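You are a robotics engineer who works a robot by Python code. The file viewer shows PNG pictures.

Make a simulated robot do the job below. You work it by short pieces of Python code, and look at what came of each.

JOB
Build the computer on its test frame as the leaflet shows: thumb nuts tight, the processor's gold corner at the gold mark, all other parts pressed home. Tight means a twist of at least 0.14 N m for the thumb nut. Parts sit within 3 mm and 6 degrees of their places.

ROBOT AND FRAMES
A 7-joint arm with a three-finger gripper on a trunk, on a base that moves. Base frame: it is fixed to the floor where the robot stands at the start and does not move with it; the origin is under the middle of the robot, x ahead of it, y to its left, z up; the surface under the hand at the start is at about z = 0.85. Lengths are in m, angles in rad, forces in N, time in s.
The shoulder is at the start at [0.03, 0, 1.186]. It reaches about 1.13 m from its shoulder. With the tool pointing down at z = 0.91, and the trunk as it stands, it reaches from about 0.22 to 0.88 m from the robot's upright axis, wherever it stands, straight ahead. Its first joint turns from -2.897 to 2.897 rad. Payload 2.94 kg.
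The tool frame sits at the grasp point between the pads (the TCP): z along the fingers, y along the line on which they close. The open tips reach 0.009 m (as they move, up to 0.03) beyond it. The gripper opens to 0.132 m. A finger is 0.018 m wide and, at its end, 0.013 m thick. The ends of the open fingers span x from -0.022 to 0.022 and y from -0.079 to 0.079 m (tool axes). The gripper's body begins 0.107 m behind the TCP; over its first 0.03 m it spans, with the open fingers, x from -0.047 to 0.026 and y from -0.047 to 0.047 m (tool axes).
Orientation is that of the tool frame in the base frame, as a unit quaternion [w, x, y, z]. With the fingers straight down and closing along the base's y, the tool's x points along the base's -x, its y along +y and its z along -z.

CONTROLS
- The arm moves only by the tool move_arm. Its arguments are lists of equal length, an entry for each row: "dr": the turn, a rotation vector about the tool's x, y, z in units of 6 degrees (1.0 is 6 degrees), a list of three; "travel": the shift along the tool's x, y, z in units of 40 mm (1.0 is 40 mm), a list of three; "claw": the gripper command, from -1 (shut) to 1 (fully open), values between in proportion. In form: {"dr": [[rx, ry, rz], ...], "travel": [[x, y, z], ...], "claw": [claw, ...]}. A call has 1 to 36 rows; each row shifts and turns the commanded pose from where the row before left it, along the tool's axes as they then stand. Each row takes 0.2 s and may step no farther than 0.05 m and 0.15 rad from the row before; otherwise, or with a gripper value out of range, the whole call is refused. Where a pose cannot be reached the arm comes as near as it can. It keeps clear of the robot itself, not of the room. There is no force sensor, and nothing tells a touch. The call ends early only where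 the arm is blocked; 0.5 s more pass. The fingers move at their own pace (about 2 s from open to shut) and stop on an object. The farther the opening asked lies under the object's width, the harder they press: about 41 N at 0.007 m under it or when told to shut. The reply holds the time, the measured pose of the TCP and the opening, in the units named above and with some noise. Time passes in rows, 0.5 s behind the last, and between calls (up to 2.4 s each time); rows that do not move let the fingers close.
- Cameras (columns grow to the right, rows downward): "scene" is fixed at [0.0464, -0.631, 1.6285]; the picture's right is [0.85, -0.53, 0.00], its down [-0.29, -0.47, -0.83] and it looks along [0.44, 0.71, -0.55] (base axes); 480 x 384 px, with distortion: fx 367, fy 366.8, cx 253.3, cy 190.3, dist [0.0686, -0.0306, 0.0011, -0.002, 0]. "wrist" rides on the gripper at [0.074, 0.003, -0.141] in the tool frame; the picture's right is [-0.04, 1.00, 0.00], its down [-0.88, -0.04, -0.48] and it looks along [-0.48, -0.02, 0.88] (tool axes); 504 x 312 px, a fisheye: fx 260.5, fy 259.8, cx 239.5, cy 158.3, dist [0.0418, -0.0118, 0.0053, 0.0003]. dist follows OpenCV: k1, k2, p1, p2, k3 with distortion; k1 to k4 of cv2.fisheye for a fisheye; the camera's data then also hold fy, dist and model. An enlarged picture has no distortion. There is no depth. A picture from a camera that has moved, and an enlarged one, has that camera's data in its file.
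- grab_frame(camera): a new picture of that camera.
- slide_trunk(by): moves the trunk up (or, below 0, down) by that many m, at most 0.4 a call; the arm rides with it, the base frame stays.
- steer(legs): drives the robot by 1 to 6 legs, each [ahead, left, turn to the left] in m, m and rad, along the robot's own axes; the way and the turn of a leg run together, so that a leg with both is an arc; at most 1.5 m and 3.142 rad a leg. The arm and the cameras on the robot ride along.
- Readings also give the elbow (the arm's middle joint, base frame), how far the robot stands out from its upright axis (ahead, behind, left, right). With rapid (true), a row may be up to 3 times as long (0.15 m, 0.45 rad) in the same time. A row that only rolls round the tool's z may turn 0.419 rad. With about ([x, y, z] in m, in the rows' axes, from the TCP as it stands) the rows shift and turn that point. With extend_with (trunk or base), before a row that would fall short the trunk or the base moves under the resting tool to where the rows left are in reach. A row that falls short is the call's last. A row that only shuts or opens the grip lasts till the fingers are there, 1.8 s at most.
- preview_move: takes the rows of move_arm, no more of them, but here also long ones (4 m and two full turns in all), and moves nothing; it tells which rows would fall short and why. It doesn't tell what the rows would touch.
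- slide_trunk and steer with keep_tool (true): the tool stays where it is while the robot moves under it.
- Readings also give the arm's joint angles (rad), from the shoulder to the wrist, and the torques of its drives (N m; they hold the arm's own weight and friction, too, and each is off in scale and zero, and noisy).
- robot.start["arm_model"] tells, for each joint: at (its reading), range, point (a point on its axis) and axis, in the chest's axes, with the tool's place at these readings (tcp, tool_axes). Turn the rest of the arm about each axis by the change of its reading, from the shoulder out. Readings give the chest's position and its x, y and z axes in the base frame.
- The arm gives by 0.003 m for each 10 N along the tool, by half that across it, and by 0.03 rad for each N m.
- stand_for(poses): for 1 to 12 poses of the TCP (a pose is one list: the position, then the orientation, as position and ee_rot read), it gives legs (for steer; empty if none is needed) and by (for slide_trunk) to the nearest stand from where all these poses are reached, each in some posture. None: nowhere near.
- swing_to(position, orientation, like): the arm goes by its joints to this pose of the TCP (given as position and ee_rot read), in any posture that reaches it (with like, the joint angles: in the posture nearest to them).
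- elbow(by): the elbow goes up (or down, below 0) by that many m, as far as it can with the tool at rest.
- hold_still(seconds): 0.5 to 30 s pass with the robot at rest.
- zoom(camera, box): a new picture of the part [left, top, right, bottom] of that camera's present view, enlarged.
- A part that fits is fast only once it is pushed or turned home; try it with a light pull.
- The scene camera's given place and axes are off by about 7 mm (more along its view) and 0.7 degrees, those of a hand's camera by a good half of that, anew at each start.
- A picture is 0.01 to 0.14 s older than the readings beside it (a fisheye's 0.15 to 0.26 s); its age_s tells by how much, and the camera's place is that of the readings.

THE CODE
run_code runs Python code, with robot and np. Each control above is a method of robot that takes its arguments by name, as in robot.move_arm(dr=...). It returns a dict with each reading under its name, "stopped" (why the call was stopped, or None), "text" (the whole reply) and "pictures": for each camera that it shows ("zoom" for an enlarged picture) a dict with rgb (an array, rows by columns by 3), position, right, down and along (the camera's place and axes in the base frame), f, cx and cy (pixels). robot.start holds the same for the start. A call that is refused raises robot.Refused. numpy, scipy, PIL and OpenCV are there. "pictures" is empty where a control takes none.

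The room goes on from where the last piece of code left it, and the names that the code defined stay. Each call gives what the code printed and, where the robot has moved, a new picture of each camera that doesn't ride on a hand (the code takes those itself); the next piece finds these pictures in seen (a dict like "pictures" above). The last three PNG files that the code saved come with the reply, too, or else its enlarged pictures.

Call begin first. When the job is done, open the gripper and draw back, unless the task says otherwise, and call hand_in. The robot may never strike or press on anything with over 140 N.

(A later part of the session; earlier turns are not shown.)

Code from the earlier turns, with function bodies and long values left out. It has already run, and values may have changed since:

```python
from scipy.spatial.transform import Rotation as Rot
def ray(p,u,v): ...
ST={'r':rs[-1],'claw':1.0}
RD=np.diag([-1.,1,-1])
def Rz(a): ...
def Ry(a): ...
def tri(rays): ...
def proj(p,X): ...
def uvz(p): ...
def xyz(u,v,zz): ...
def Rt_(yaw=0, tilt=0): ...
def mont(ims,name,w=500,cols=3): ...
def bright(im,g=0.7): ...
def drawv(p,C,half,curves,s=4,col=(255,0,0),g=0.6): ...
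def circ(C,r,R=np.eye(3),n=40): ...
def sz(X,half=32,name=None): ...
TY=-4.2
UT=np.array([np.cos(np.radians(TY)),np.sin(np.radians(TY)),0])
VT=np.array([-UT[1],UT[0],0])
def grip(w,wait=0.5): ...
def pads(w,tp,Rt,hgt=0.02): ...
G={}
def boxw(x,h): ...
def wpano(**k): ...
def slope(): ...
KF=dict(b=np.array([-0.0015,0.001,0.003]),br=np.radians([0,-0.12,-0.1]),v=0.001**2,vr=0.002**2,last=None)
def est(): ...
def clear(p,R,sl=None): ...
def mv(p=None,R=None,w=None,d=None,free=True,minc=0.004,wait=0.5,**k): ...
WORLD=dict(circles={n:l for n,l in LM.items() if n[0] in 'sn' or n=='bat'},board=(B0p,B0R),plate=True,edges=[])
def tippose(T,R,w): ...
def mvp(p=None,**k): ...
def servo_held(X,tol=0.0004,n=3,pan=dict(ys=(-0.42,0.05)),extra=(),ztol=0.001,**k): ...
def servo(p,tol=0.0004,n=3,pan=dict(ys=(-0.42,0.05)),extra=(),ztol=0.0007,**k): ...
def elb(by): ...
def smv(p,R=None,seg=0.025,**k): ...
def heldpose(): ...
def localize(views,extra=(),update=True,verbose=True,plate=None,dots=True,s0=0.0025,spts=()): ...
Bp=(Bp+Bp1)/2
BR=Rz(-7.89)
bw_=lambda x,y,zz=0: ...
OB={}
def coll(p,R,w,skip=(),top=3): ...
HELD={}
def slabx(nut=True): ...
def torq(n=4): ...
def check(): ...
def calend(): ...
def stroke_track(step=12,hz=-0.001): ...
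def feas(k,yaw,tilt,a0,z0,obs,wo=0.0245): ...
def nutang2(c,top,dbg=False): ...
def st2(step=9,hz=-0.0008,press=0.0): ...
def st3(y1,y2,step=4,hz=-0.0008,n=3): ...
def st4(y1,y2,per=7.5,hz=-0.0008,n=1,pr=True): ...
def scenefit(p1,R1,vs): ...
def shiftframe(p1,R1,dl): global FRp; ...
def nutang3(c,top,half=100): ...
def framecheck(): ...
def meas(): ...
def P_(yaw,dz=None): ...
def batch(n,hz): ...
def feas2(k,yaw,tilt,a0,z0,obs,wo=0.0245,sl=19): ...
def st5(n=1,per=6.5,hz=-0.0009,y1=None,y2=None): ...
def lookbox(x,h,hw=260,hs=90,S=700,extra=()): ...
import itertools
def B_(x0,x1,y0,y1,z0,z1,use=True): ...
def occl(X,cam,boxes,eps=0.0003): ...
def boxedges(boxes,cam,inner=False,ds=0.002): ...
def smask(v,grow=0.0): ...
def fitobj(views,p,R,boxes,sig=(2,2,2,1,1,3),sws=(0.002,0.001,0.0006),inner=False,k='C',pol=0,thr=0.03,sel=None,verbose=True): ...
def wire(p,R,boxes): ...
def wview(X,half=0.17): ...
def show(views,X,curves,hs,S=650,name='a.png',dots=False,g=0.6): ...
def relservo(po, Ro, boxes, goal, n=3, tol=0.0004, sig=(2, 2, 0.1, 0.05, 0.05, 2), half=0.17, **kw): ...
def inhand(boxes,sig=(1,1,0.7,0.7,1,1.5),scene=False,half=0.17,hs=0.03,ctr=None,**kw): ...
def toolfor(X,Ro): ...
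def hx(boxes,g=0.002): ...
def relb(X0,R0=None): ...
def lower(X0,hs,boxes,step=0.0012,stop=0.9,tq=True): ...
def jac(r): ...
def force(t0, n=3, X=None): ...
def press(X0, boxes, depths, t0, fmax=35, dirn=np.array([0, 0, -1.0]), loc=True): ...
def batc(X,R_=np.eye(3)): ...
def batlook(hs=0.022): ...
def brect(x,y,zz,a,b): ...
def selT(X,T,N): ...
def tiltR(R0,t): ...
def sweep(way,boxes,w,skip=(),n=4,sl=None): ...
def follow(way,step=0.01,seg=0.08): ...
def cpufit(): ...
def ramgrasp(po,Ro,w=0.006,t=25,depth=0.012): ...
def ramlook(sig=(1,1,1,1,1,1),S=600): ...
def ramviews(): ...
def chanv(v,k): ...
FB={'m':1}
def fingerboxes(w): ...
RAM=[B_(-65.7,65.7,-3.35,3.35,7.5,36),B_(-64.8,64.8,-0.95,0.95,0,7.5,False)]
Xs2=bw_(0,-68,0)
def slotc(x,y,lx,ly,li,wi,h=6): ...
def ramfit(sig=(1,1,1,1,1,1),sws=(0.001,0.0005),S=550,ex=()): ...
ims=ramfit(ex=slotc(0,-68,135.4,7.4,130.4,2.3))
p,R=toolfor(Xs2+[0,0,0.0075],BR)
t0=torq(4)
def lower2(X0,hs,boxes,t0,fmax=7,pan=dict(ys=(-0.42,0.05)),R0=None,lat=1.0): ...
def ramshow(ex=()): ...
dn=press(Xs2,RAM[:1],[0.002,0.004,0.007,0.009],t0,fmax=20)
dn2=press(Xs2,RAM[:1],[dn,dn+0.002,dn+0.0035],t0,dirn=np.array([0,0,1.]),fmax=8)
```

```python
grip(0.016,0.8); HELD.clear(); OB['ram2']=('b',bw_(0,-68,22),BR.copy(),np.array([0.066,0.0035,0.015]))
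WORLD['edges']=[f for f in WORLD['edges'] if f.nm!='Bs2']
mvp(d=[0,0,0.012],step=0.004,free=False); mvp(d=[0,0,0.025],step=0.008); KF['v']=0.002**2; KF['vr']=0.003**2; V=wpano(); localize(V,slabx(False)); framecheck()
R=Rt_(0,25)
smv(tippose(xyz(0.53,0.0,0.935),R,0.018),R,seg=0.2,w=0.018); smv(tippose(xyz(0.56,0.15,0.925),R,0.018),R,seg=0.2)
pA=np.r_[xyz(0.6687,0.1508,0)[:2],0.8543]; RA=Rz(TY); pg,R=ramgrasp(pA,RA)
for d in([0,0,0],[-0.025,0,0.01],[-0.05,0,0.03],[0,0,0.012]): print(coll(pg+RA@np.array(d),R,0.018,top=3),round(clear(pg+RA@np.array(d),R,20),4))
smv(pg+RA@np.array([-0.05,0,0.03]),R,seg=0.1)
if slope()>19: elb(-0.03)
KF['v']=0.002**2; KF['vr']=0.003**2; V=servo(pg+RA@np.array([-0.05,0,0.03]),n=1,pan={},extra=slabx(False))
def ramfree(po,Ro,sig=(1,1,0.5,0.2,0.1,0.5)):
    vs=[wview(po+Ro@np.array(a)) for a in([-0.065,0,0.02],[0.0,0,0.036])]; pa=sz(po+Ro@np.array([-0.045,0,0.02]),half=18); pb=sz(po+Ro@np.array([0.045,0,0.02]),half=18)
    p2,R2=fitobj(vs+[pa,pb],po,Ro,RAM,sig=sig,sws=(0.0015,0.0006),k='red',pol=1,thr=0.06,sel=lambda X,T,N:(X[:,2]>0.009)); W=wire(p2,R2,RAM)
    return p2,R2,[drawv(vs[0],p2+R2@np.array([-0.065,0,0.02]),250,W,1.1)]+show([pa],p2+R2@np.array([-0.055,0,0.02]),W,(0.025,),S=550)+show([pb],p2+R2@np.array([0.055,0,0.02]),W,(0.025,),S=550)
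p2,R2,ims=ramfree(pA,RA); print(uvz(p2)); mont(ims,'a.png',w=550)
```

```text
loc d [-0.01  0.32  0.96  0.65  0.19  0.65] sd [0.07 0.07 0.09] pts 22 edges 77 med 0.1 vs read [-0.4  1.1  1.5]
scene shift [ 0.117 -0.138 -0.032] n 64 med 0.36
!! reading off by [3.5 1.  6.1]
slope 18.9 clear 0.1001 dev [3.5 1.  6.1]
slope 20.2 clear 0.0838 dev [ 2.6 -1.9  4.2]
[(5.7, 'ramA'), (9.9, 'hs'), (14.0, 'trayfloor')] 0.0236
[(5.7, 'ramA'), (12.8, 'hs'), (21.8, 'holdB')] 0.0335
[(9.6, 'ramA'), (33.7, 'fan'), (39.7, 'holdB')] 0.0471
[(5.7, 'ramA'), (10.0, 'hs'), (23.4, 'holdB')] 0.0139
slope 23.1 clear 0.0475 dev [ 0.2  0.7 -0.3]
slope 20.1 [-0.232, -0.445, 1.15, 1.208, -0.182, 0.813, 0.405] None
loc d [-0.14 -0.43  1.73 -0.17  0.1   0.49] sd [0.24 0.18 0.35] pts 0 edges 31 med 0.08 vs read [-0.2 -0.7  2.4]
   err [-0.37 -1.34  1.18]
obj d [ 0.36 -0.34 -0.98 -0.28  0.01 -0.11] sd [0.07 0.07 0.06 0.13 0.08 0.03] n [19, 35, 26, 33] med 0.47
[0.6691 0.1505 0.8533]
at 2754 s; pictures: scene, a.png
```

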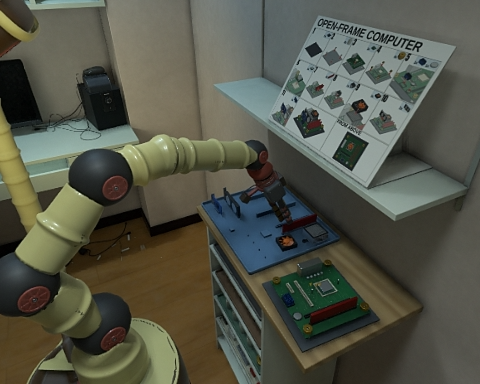

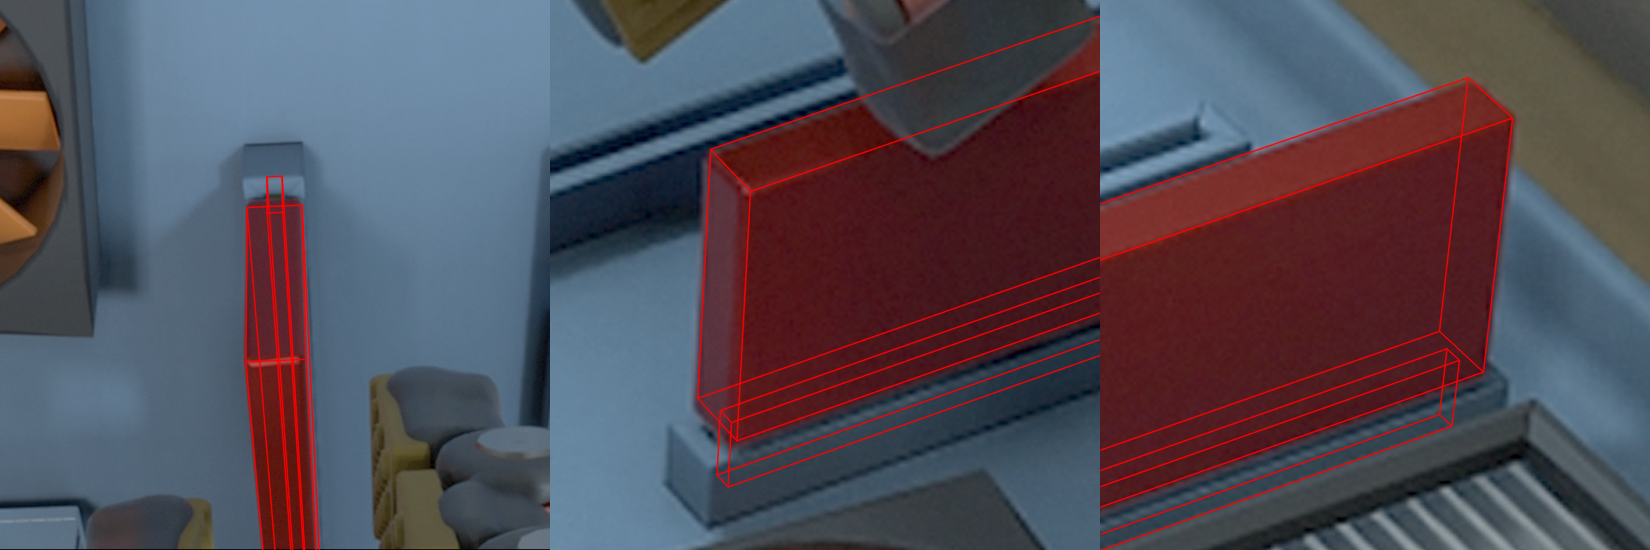

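```python
pA=p2.copy(); pg,R=ramgrasp(pA,RA,w=0.007,depth=0.0112)
mvp(pg+RA@np.array([-0.025,0,0.01]),step=0.008); V=servo(pg+RA@np.array([-0.025,0,0.01]),n=1,pan={},extra=slabx(False))
mvp(pg,step=0.006)
for i in range(3):
    V=wpano(); localize(V,slabx(False),verbose=False); c=wview(pA+RA@np.array([-0.065,0,0.02])); FB['m']=0; c2=wview(pA+RA@np.array([-0.02,0,0.036])); q,Rq=fitobj([c,c2],pA,RA,RAM,sig=(1,1,0.05,0.05,0.05,0.3),sws=(0.0015,0.0006),k='red',pol=1,thr=0.06,sel=lambda X,T,N:(X[:,2]>0.009),verbose=False); FB['m']=1
    e=pg+(q-pA)-est()[0]; print((e*1000).round(2))
    if abs(e@VT)<0.0005 and np.linalg.norm(e)<0.0012: break
    mvp(d=e*0.85)
t0=torq(3); tp,Rt=est(); HELD.update(p=Rt.T@(q-tp),R=(Ry(-25)@RD).T@Rot.from_rotvec(np.radians([-0.65,0,-0.38])).as_matrix()); o=grip(0.0,1.2); print(o,force(t0).round(1),HELD['p']); HELD['w']=o
WORLD['edges']=[f for f in WORLD['edges'] if f.nm!='ramA']; del OB['ramA']; OB['holdA']=('b',np.r_[pA[:2],0.8562],Rz(TY),np.array([0.068,0.004,0.0034]))
mvp(d=[0,0,0.003],step=0.001,free=False); print(force(t0).round(1)); mvp(d=[0,0,0.008],step=0.002); print(force(t0).round(1))
po,Ro=heldpose(); Xs1=bw_(0,-45,0)
way=[(po-UT*0.04+[0,0,0.015],Ro),(xyz(0.54,0.15,0.915),Ro),(bw_(0,60,48),BR),(Xs1+[0,0,0.042],BR),(Xs1+[0,0,0.018],BR),(Xs1+[0,0,0.0005],BR)]
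sweep(way,RAM,0.007,skip=('slot1','board'))
follow(way[:4],step=0.015,seg=0.12)
if slope()>22: elb(-0.04)
KF['v']=0.002**2; KF['vr']=0.003**2; V=servo_held(way[3][0],extra=hx(RAM[:1]),n=2,pan={},tol=0.001,ztol=0.003)
mont(ramfit(sws=(0.0015,0.0008,0.0005)),'a.png',w=560); print(relb(Xs1))
```

```text
loc d [ 0.56  0.29  0.64 -0.64  0.56  0.56] sd [0.15 0.09 0.22] pts 0 edges 30 med 0.12 vs read [ 0.6  1.4 -0.1]
   err [-0.51  0.51 -1.13]
[-0.98 -0.05 -0.38]
0.0069 [-0.2  0.3 -0. ] [0.0116 0.0003 0.0508]
[-0.4  1.1  0.4]
[-0.5  0.   0. ]
fingers (16.2, 'hs') part (7.6, 'holdA') shelf 9
fingers (34.9, 'fan') part (22.9, 'holdA') shelf 9
fingers (31.1, 'io') part (14.2, 'io') shelf 9
fingers (25.5, 'ram2') part (19.3, 'ram2') shelf 9
fingers (2.0, 'ram2') part (16.2, 'ram2') shelf 9
fingers (1.2, 'ram2') part (6.9, 'ring') shelf 9
slope 21.0 clear 0.0385 dev [-0.3 -2.1  0.5]
slope 17.5 clear 0.0929 dev [ 1.6 -0.8  0.5]
slope 18.0 clear 0.0841 dev [-2.9  1.1 -0.8]
slope 20.0 clear 0.0949 dev [-3.   0.4 -3.7]
loc d [-0.83 -0.52  0.42  1.14 -1.23  0.09] sd [0.08 0.08 0.08] pts 19 edges 81 med 0.1 vs read [-0.3 -0.6  1.1]
   err [3.23 0.1  2.54]
loc d [-0.4   0.22  0.4  -0.09 -0.17 -0.03] sd [0.07 0.07 0.07] pts 19 edges 81 med 0.11 vs read [-0.3 -0.2  1.7]
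   err [ 0.89 -0.27  0.15]
obj d [-0.98 -0.52  0.21  0.31  0.2   0.25] sd [0.07 0.1  0.08 0.17 0.1  0.03] n [17, 14, 17, 26, 25] med 0.54
held [12.44 -0.17 50.19] rel tool [-0.34  0.2  -0.13] open 0.0069
(array([-1.85, -0.31, 42.07]), array([0.44, 0.18, 0.26]))
at 2781 s; pictures: scene, a.png
```

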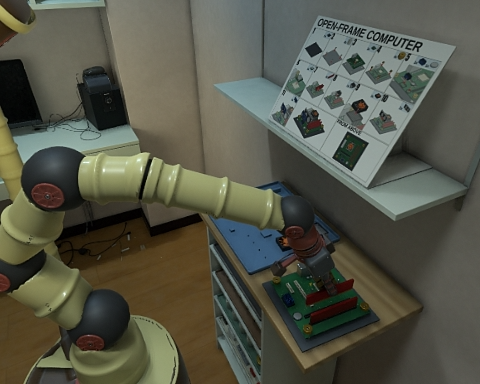

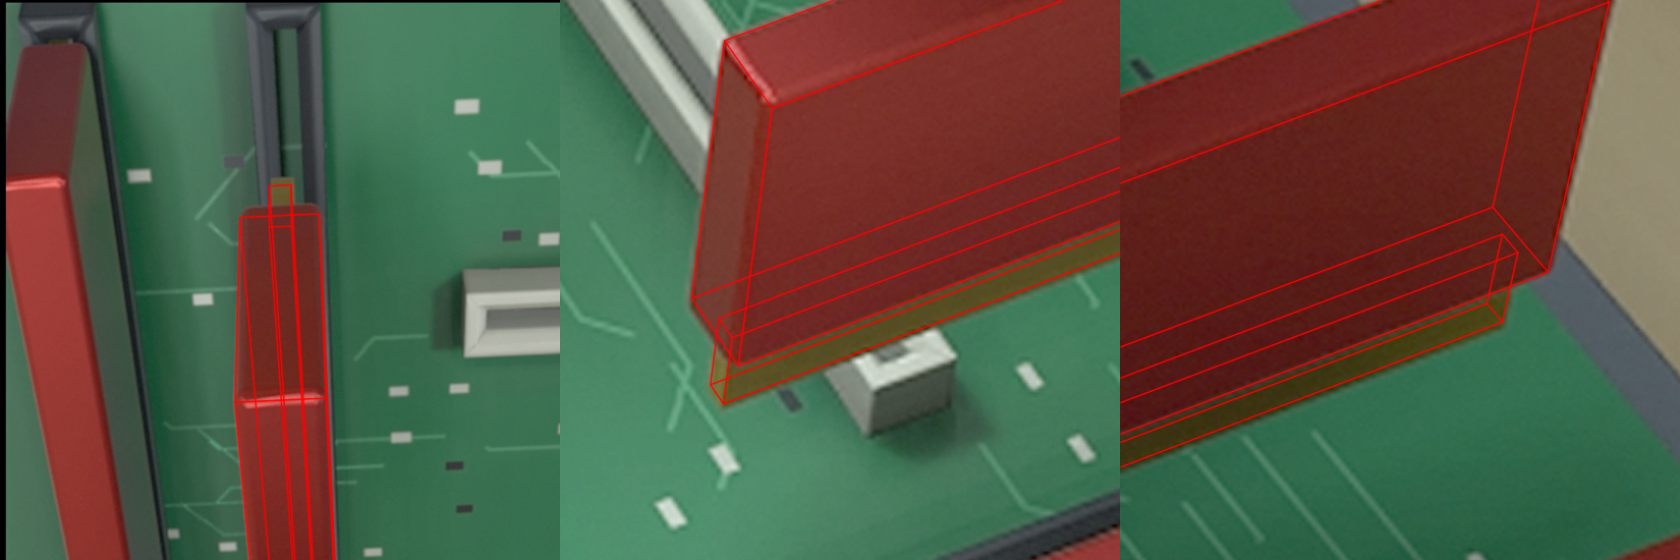

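```python
INST=['ram2','chs']
def slabx(nut=False):
    tp,Rt=est(); H=[(Bp+np.array([[a,b,h] for a in(-0.012,0.057) for b in(0.071,0.096) for h in(0,0.033)])@BR.T-tp)@Rt]
    for n in INST:
        o=OB[n]; H.append((o[1]+((o[3]+0.001)*np.array(list(itertools.product((-1,1),repeat=3))))@o[2].T-tp)@Rt)
    return H
Xs1=bw_(0.15,-45,0)
p,R=toolfor(Xs1+[0,0,0.028],BR); mv(p,R,step=0.004); V=servo_held(Xs1+[0,0,0.028],extra=hx(RAM[:1]),n=2,tol=0.0005,ztol=0.003); print(relb(Xs1)); t0=torq(3)
p,R=toolfor(Xs1+[0,0,0.016],BR); mv(p,R,step=0.003); V=servo_held(Xs1+[0,0,0.016],extra=hx(RAM[:1]),n=1); print(relb(Xs1),force(t0).round(1))
p,R=toolfor(Xs1+[0,0,0.008],BR); mv(p,R,step=0.002); V=servo_held(Xs1+[0,0,0.008],extra=hx(RAM[:1]),n=2,tol=0.0005,ztol=0.001); print(relb(Xs1),force(t0).round(1)); t0=torq(3)
ok=lower2(Xs1,[0.0055,0.004,0.0025,0.001],RAM[:1],t0)
ramshow()
```

```text
loc d [-0.13  0.29 -0.75  1.69 -2.21  3.36] sd [0.06 0.06 0.07] pts 19 edges 79 med 0.21 vs read [-0.1  0.6 -0.3]
   err [ 0.   -0.34  0.84]
(array([-0.02,  0.38, 27.16]), array([ 0.13, -0.14,  0.22]))
loc d [ 0.64  0.53 -0.11  2.1  -2.1  -3.7 ] sd [0.05 0.05 0.06] pts 20 edges 75 med 0.16 vs read [-0.1 -0.7  0.4]
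   err [-0.91 -0.87  0.21]
(array([ 0.8 ,  1.02, 15.79]), array([ 0.15, -0.11, -0.25])) [-0.   0.1 -0.1]
loc d [-0.43  0.46  0.28 -1.69  0.18  1.12] sd [0.04 0.04 0.05] pts 20 edges 73 med 0.11 vs read [-0.8 -0.4  0.5]
   err [ 0.41 -0.52 -0.24]
loc d [ 0.08 -0.12 -0.34 -0.31 -0.27  0.01] sd [0.04 0.04 0.05] pts 19 edges 72 med 0.1 vs read [-0.2 -0.6  0.7]
   err [-0.04  0.01  0.41]
(array([0.05, 0.01, 7.59]), array([-0.14,  0.04,  0.08])) [ 0.8  0.1 -0.6]
   err [ 0.19 -0.24 -0.69]
h 5.5 [-0.22  0.22  6.19] [-0.14  0.03  0.08] [-0.1 -0.5 -0.3] 0.0069
   err [-0.4   0.54 -1.34]
h 4.0 [ 0.48 -0.47  5.34] [-0.03  0.05  0.08] [ 1.2  1.4 -1.2] 0.0069
at 2798 s; pictures: scene, a.png
```

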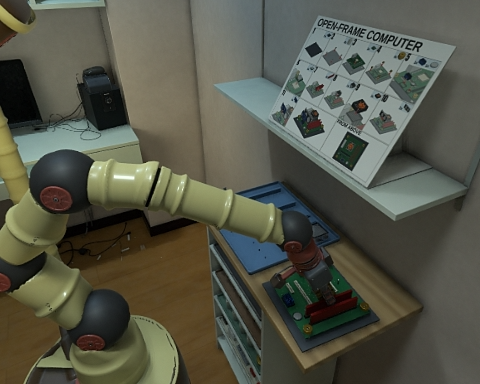

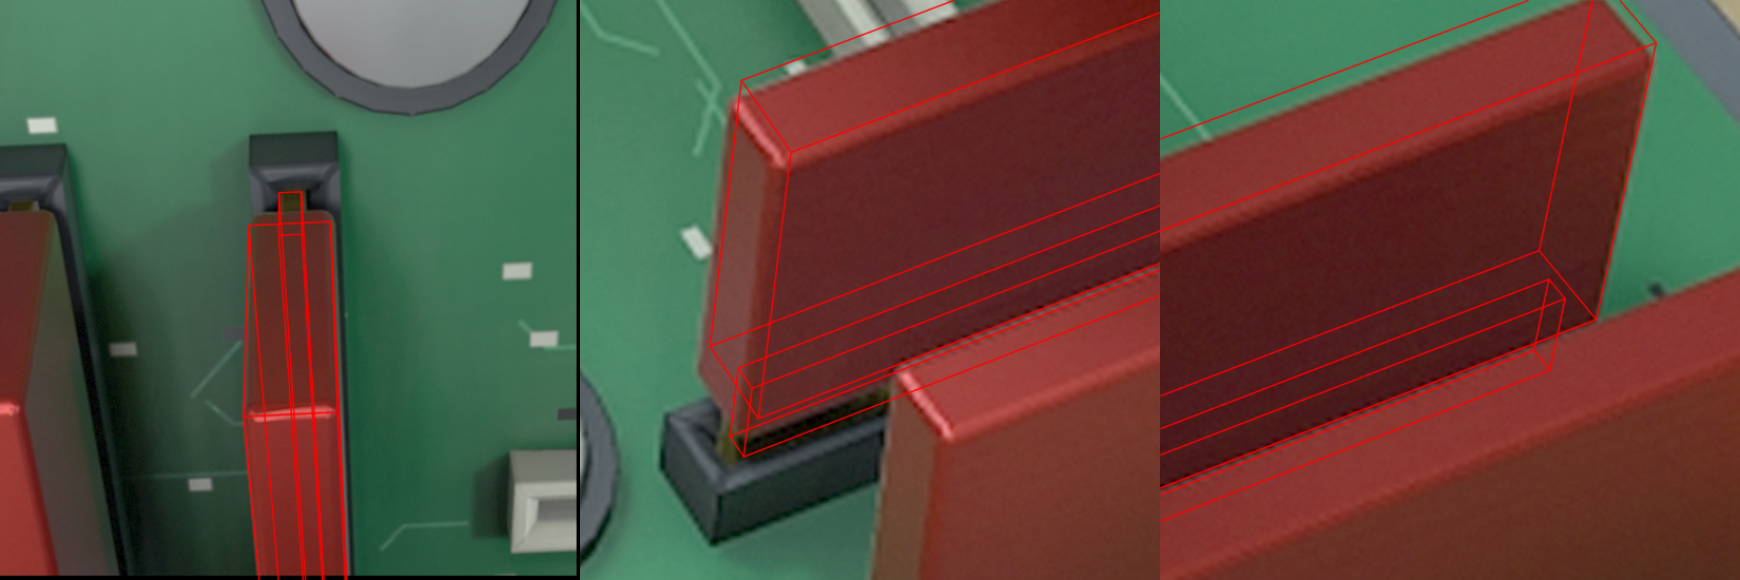

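```python
KF['v']=0.003**2; V=servo_held(Xs1,extra=hx(RAM[:1]),n=1,s0=0.004); print(relb(Xs1),force(t0).round(1))
ok=lower2(Xs1,[0.001,0.0005],RAM[:1],t0,lat=0.5)
dn=press(Xs1,RAM[:1],[0.002,0.004,0.007,0.009],t0,fmax=20)
dn2=press(Xs1,RAM[:1],[dn,dn+0.0015,dn+0.003],t0,dirn=np.array([0,0,1.]),fmax=5)
mvp(d=[0,0,dn-dn2-0.0002],step=0.0015,free=False)
ramshow()
```

```text
loc d [-0.36  0.13 -2.03  0.1  -0.13 -0.4 ] sd [0.04 0.04 0.05] pts 19 edges 70 med 0.11 vs read [-0.9  0.4 -0.1]
   err [-0.04  0.41 -3.31]
(array([ 0.11, -0.39,  3.31]), array([-0.02,  0.05,  0.05])) [ 0.4  1.8 -0.8]
   err [-0.45  0.45 -0.04]
h 1.0 [ 0.51 -0.38  1.04] [-0.12  0.09  0.06] [-0.6 -0.3 -0.8] 0.0069
   err [-0.33  0.44 -0.45]
h 0.5 [ 0.39 -0.38  0.95] [-0.1   0.06  0.05] [1.2 0.5 0.9] 0.0069
d 2.0 F [-0.3  0.1  3.3] [ 0.11 -0.1   1.06] 0.0069
d 4.0 F [-1.4  2.2  8.3] [ 0.11 -0.09  1.05] 0.0069
d 7.0 F [ 0.4  1.3 11.1] [ 0.12 -0.09  1.05] 0.0069
!! reading off by [ 0.4 -0.1  7.6]
d 9.0 F [-1.8 -0.4 14.6] [ 0.15 -0.11  1.04] 0.0069
d 9.0 F [-1.3  2.1  1.3] [ 0.15 -0.08  1.05] 0.0069
d 10.5 F [-0.5  2.2 -2.3] [ 0.14 -0.06  1.05] 0.0069
d 12.0 F [ 0.3  1.8 -7.8] [ 0.14 -0.06  1.06] 0.0069
at 2825 s; pictures: scene, a.png
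```

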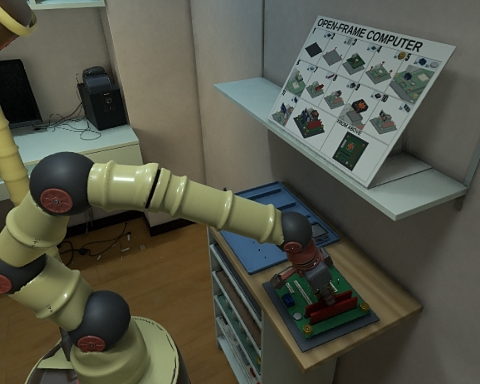

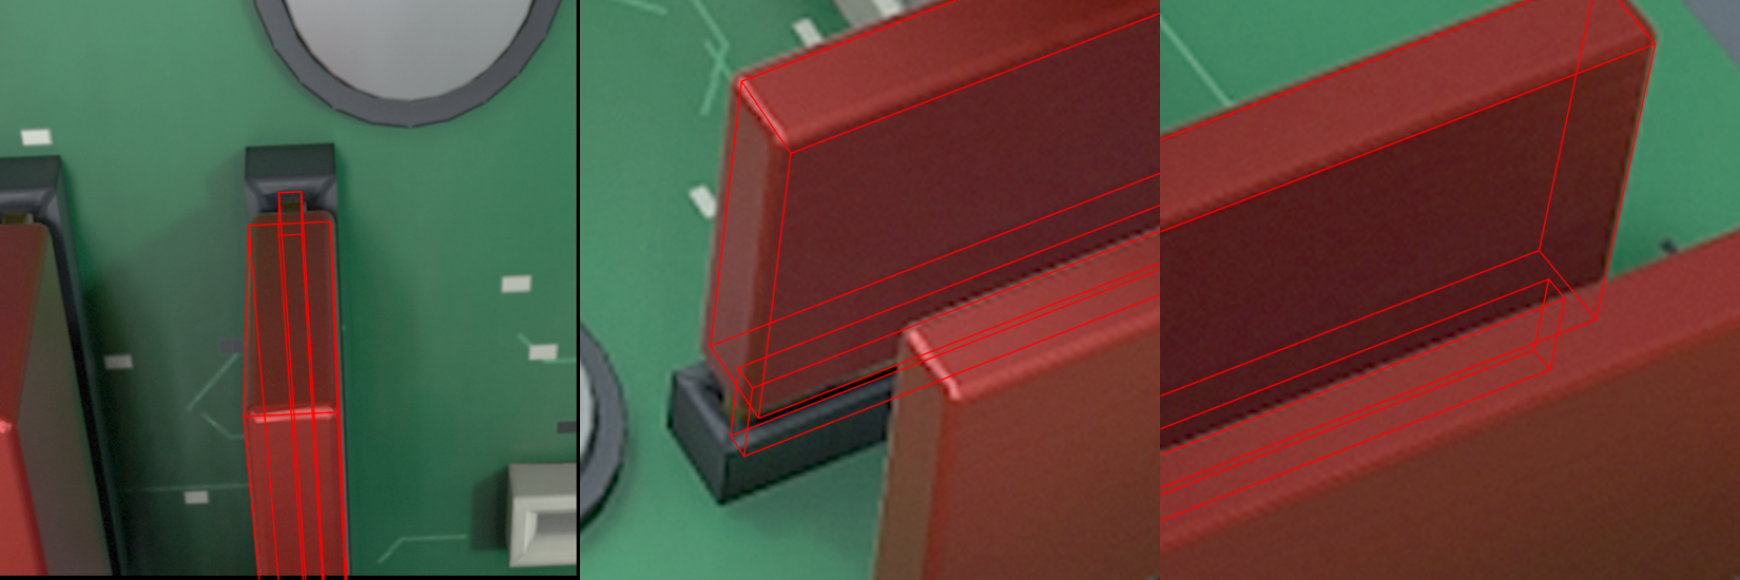

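```python
print(grip(0.0107,0.8)); HELD.clear(); OB['ram1']=('b',bw_(0,-45,22),BR.copy(),np.array([0.066,0.0035,0.015])); INST.append('ram1')
WORLD['edges']=[f for f in WORLD['edges'] if f.nm!='Bs1']
mvp(d=BR[:,1]*0.0004+[0,0,0.004],step=0.002,free=False); print(force(t0).round(1)); mvp(d=[0,0,0.012],step=0.004,free=False); mvp(d=[0,0,0.022],step=0.008); KF['v']=0.002**2; KF['vr']=0.003**2
R=Rt_(0,20); smv(tippose(bw_(10,14,70),R,0.09),R,w=0.09,seg=0.1); grip(0.09,0.5); V=wpano(); localize(V,slabx()); framecheck()
Xh=np.r_[G['hs'][:2],0.87]; ps=sz(bw_(0,-50,20),half=34); ph=sz(Xh,half=20)
mont([bright(V['rgb']),bright(ps['rgb']),bright(ph['rgb'])],'a.png',w=600)
```

```text
0.0109
[-0.2 -0.1 -0. ]
slope 18.3 clear 0.0631 dev [ 1.6 -1.7  2.6]
loc d [-0.61  0.77  0.37  0.78 -0.95 -1.5 ] sd [0.08 0.07 0.07] pts 19 edges 105 med 0.17 vs read [-0.8  1.  -0. ]
scene shift [ 0.126 -0.181 -0.004] n 44 med 0.39
at 2835 s; pictures: scene, a.png
```

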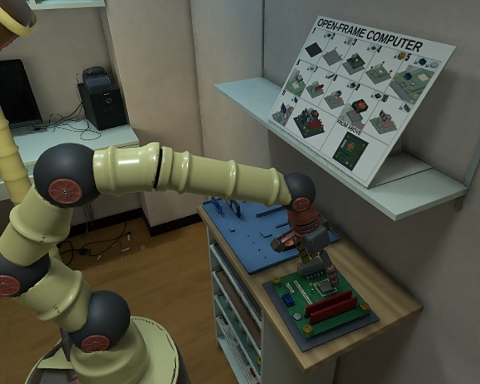

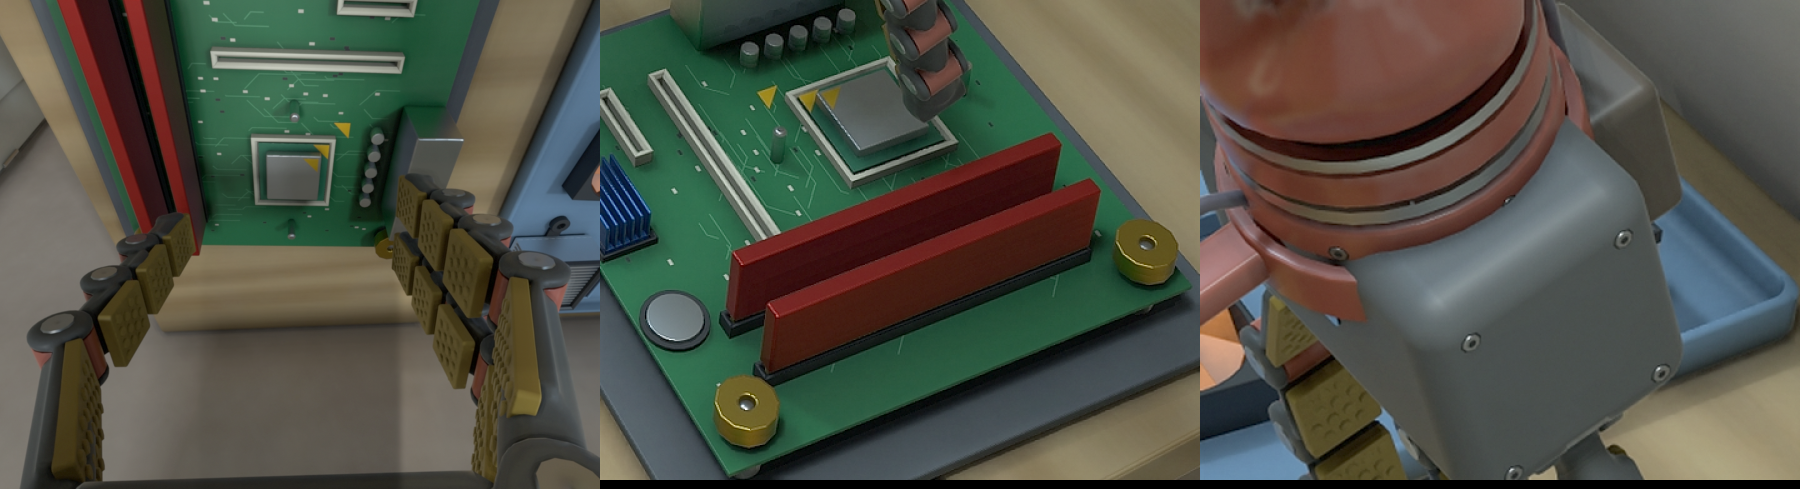

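```python
def pinc(x,y,h=16,r=0.0024): return [circ(bw_(x,y,0),r,BR,20),circ(bw_(x,y,h),r,BR,20)]
ims=[]
for x in(-11,71):
    X=bw_(x,14,8); c=wview(X,0.1); ps=sz(X,half=16); ims+=show([c,ps],X,pinc(x,14),(0.014,0.014),S=400)
R=Rt_(0,25); smv(tippose(xyz(0.56,0.0,0.95),R,0.09),R,seg=0.2); smv(tippose(xyz(0.62,0.0887,0.915),R,0.09),R,seg=0.2)
KF['v']=0.002**2; KF['vr']=0.003**2; Vh1=wpano(); localize(Vh1,slabx())
ch=wview(Xh,0.3); ph=sz(Xh,half=20)
mont(ims,'b.png',w=400,cols=4)
show([ch,ph],Xh,boxw(G['hs'],0.03),(0.06,0.06),S=800);
```

```text
slope 18.4 clear 0.0683 dev [ 4.7 -0.6  3.5]
slope 23.1 clear 0.0422 dev [1.7 0.2 0. ]
loc d [1.06 1.27 1.15 0.57 0.04 1.45] sd [0.36 0.15 0.33] pts 0 edges 29 med 0.19 vs read [0.7 1.2 1.1]
at 2840 s; pictures: scene, b.png, a.png
```

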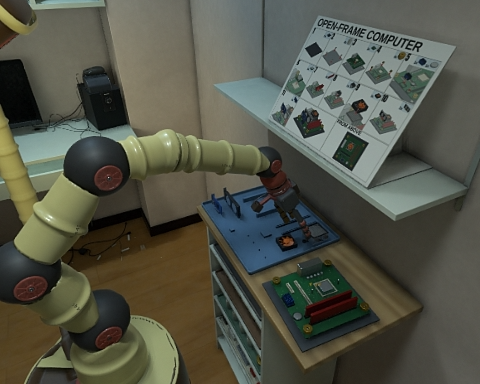

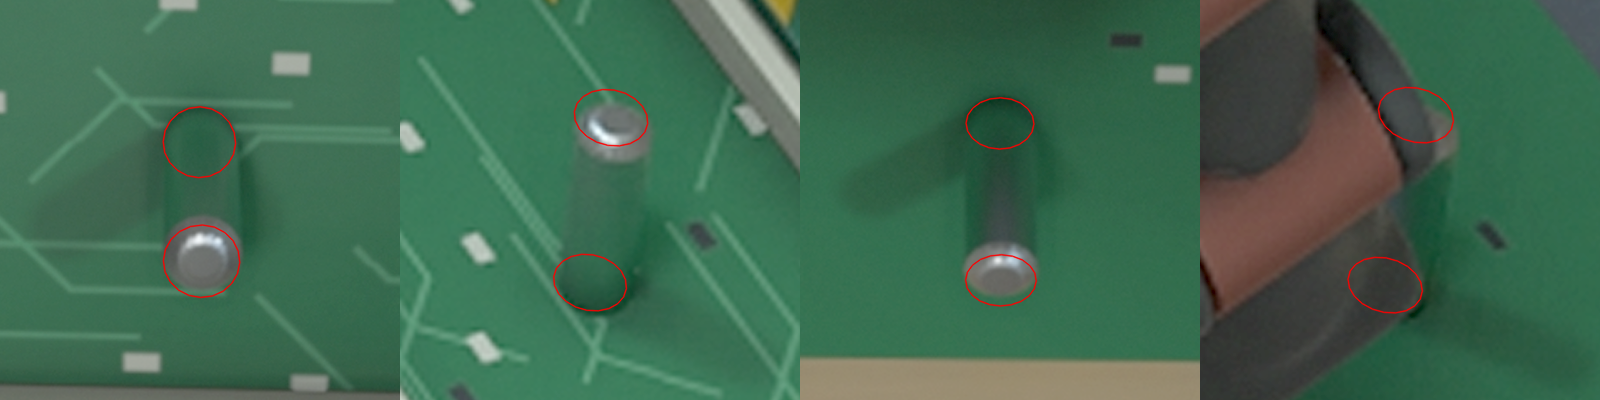

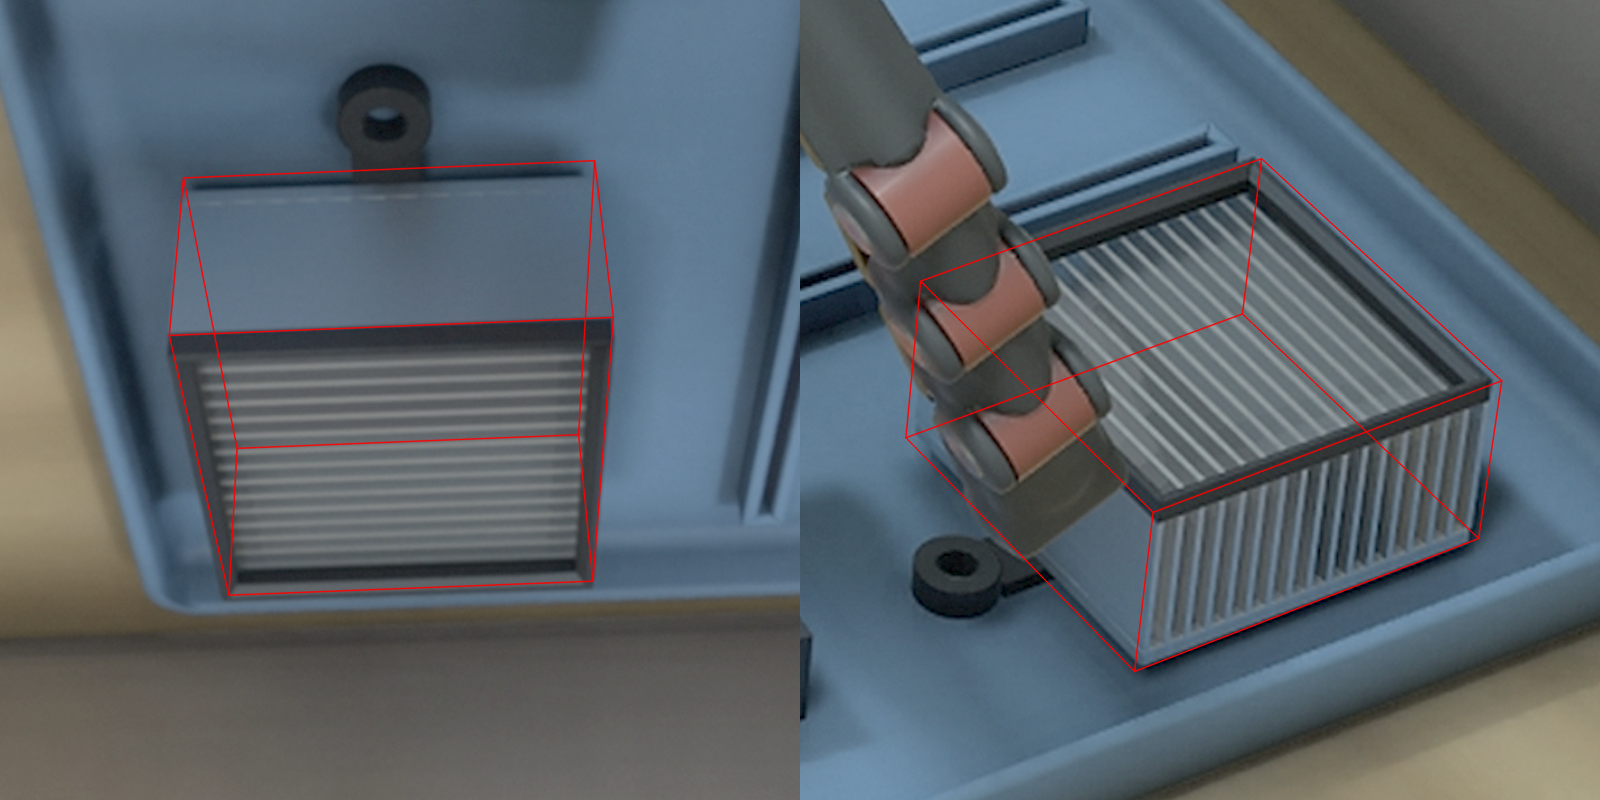

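```python
HS=[B_(-29,29,-29,29,26,30.3),B_(-28,28,-28,28,0,26)]
def earc(p,R,zs=(0,4.5)): return [circ(p+R@np.array([s*0.041,0,z_/1000]),r,R,24) for s in(-1,1) for z_,r in((zs[0],0.0066),(zs[1],0.0066),(zs[1],0.003))]
pH=np.r_[xyz(0.6885,0.0887,0)[:2],0.853]; RH=Rz(TY)
p2,R2=fitobj([ch,ph],pH,RH,HS[:1],sig=(1,1,1,0.05,0.05,0.5),sws=(0.0015,0.0008,0.0005)); print(uvz(p2))
W=wire(p2,R2,HS)+earc(p2,R2)
ims=show([ch,ph],p2+[0,0,0.02],W,(0.045,0.05),S=800,dots=True)
Xe=p2+R2@np.array([-0.041,0,0.004]); ce=wview(Xe,0.1); pe=sz(Xe,half=16)
ims+=show([ce,pe],Xe,W,(0.018,0.018),S=800,g=0.45); mont(ims,'a.png',w=750,cols=2)
```

```text
obj d [-0.96 -0.06  1.41 -0.02 -0.01 -0.13] sd [0.08 0.05 0.07 0.04 0.05 0.09] n [52, 69] med 0.44
[0.6875 0.0886 0.8544]
at 2840 s; pictures: a.png
```

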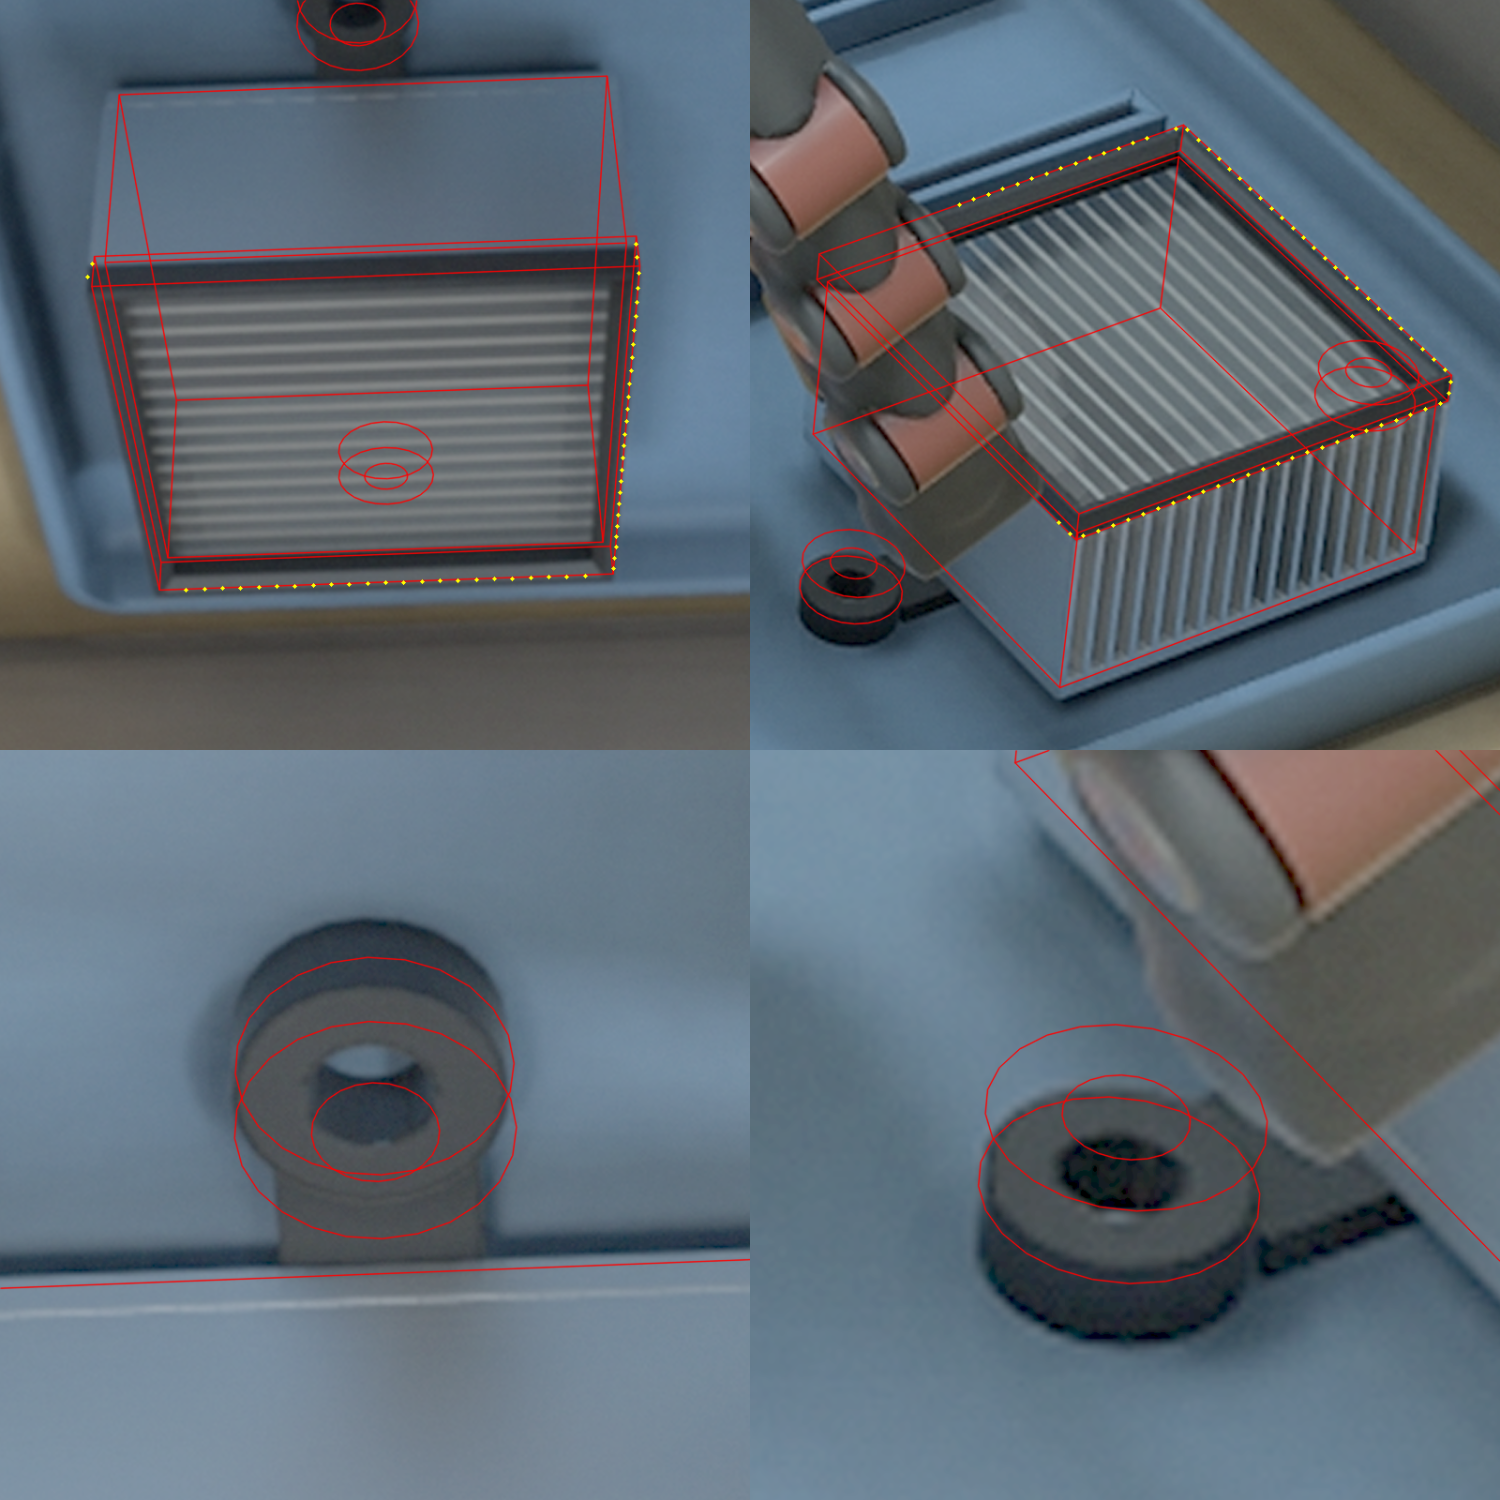

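```python
def pick_px(v,X,h,S,xy):
    px=int(h*v['f']/np.linalg.norm(np.array(X)-v['position'])); return proj(v,X)[0]+(np.array(xy)-S/2)*2*px/S
Xt,res=tri([ray(ce,*pick_px(ce,Xe,0.018,750,(371,1094-750))),ray(pe,*pick_px(pe,Xe,0.018,750,(1121-750,1172-750)))]); print(((Xt-p2)@R2*1000).round(2),res,Xt)
HS=[B_(-29,29,-29,29,29.3,33.1),B_(-29,29,-29,29,2.5,29.3)]
pH=p2-[0,0,0.0028]; RH=Rz(TY)
def hsgrasp(po,Ro,t=28,depth=0.011,w=0.058):
    R=Ro@Ry(-t)@RD; return tippose(po+Ro@np.array([(depth-0.002)*np.tan(np.radians(t)),0,0.0331-depth])-R[:,1]*0.0002,R,w),R
OB['hs']=('b',pH+[0,0,0.0165],RH,np.array([0.029,0.029,0.0166]))
pg,R=hsgrasp(pH,RH)
for d in([0,0,0],[-0.01,0,0.012],[-0.03,0,0.027],[0,0,0.012]): print(coll(pg+RH@np.array(d),R,0.069,top=3),round(clear(pg+RH@np.array(d),R,20),4))
W=wire(pH,RH,HS)+earc(pH,RH,(0,4.5))
ims=show([ch,ph],pH+[0,0,0.012]-UT*0.01,W,(0.055,0.06),S=700)+show([ce,pe],Xe,W,(0.018,0.018),S=700,g=0.45); mont(ims,'a.png',w=600,cols=2)
```

```text
[-40.97  -0.2    1.46] [0.22, 0.22] [0.6513 0.0409 0.8559]
[(5.3, 'hs'), (6.2, 'rimR'), (10.3, 'holdA')] 0.0284
[(5.3, 'hs'), (18.2, 'rimR'), (18.6, 'holdA')] 0.0225
[(13.7, 'hs'), (32.5, 'holdA'), (33.2, 'rimR')] 0.0262
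[(5.3, 'hs'), (18.2, 'rimR'), (18.6, 'holdA')] 0.0174
at 2840 s; pictures: a.png
```

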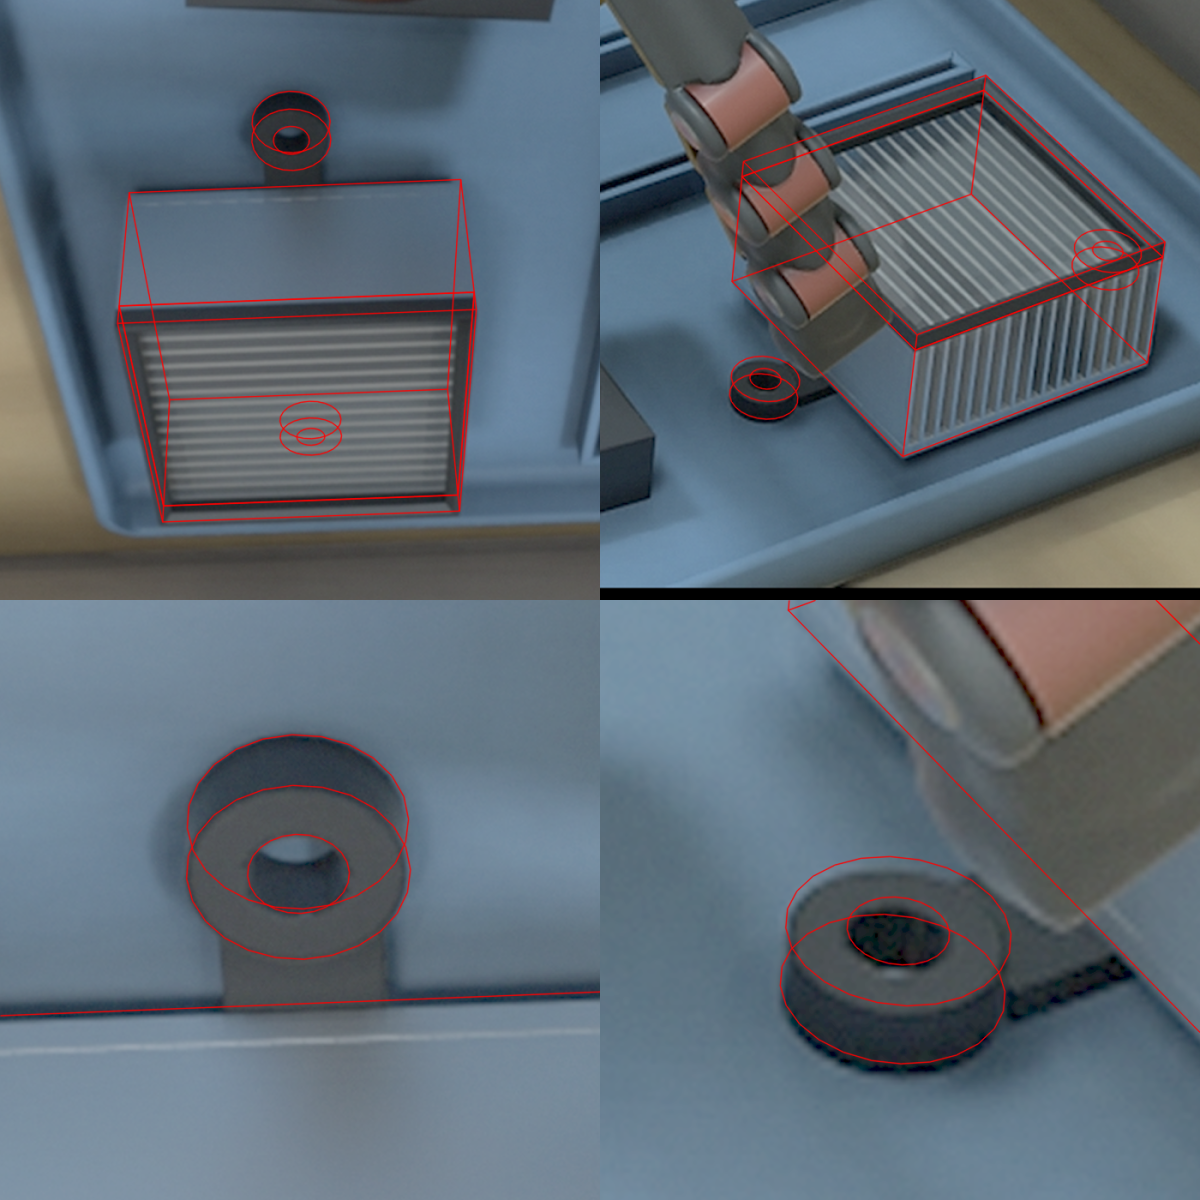

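```python
if slope()>20: elb(-0.04)
smv(pg+RH@np.array([-0.03,0,0.028]),R,w=0.069,seg=0.1,step=0.01); grip(0.069,0.5); V=servo(pg+RH@np.array([-0.03,0,0.028]),n=1,pan={},extra=slabx())
HST=[B_(-29,29,-29,29,2.5,33.1)]
KH=dict(half=0.3,sig=(1.5,1.5,0.05,0.05,0.05,0.5),sws=(0.002,0.001,0.0006))
c=relservo(pH,RH,HST,pg+RH@np.array([-0.01,0,0.012]),n=2,**KH)
mvp(pg,step=0.004); V=wpano(); localize(V,slabx()); c=relservo(pH,RH,HST,pg,n=3,tol=0.0006,**KH)
c=wview(pH+[0,0,0.015]-UT*0.015,0.3); ps=sz(pH+[0,0,0.02],half=20); tp,Rt=est(); show([c,ps],pH+[0,0,0.015]-UT*0.01,wire(pH,RH,HS)+earc(pH,RH)[:3]+pads(0.069,tp,Rt),(0.055,0.06),S=750);
```

```text
slope 17.5 [-0.105, -0.529, 1.257, 1.143, -0.099, 0.843, 0.227] None
slope 19.4 clear 0.0261 dev [-2.  -0.9  1.8]
loc d [-0.08  0.38  1.13 -0.33  0.1   0.73] sd [0.2  0.1  0.28] pts 0 edges 22 med 0.22 vs read [0.8 1.1 0.2]
   err [ 1.28  0.16 -2.23]
   rel err [ 21.42  -1.42 -18.23] dyaw 0.22 z vs read 0.2
   rel err [ 2.18 -0.96 -2.54] dyaw 0.28 z vs read 0.3
loc d [-0.46 -0.49  0.72 -0.4   0.17  0.79] sd [0.2  0.16 0.38] pts 0 edges 12 med 0.36 vs read [0.4 0.2 0.6]
   rel err [ 1.    0.92 -0.8 ] dyaw 0.26 z vs read 0.6
   rel err [-0.    0.05 -0.22] dyaw 0.3 z vs read -0.3
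at 2850 s; pictures: scene, a.png
```

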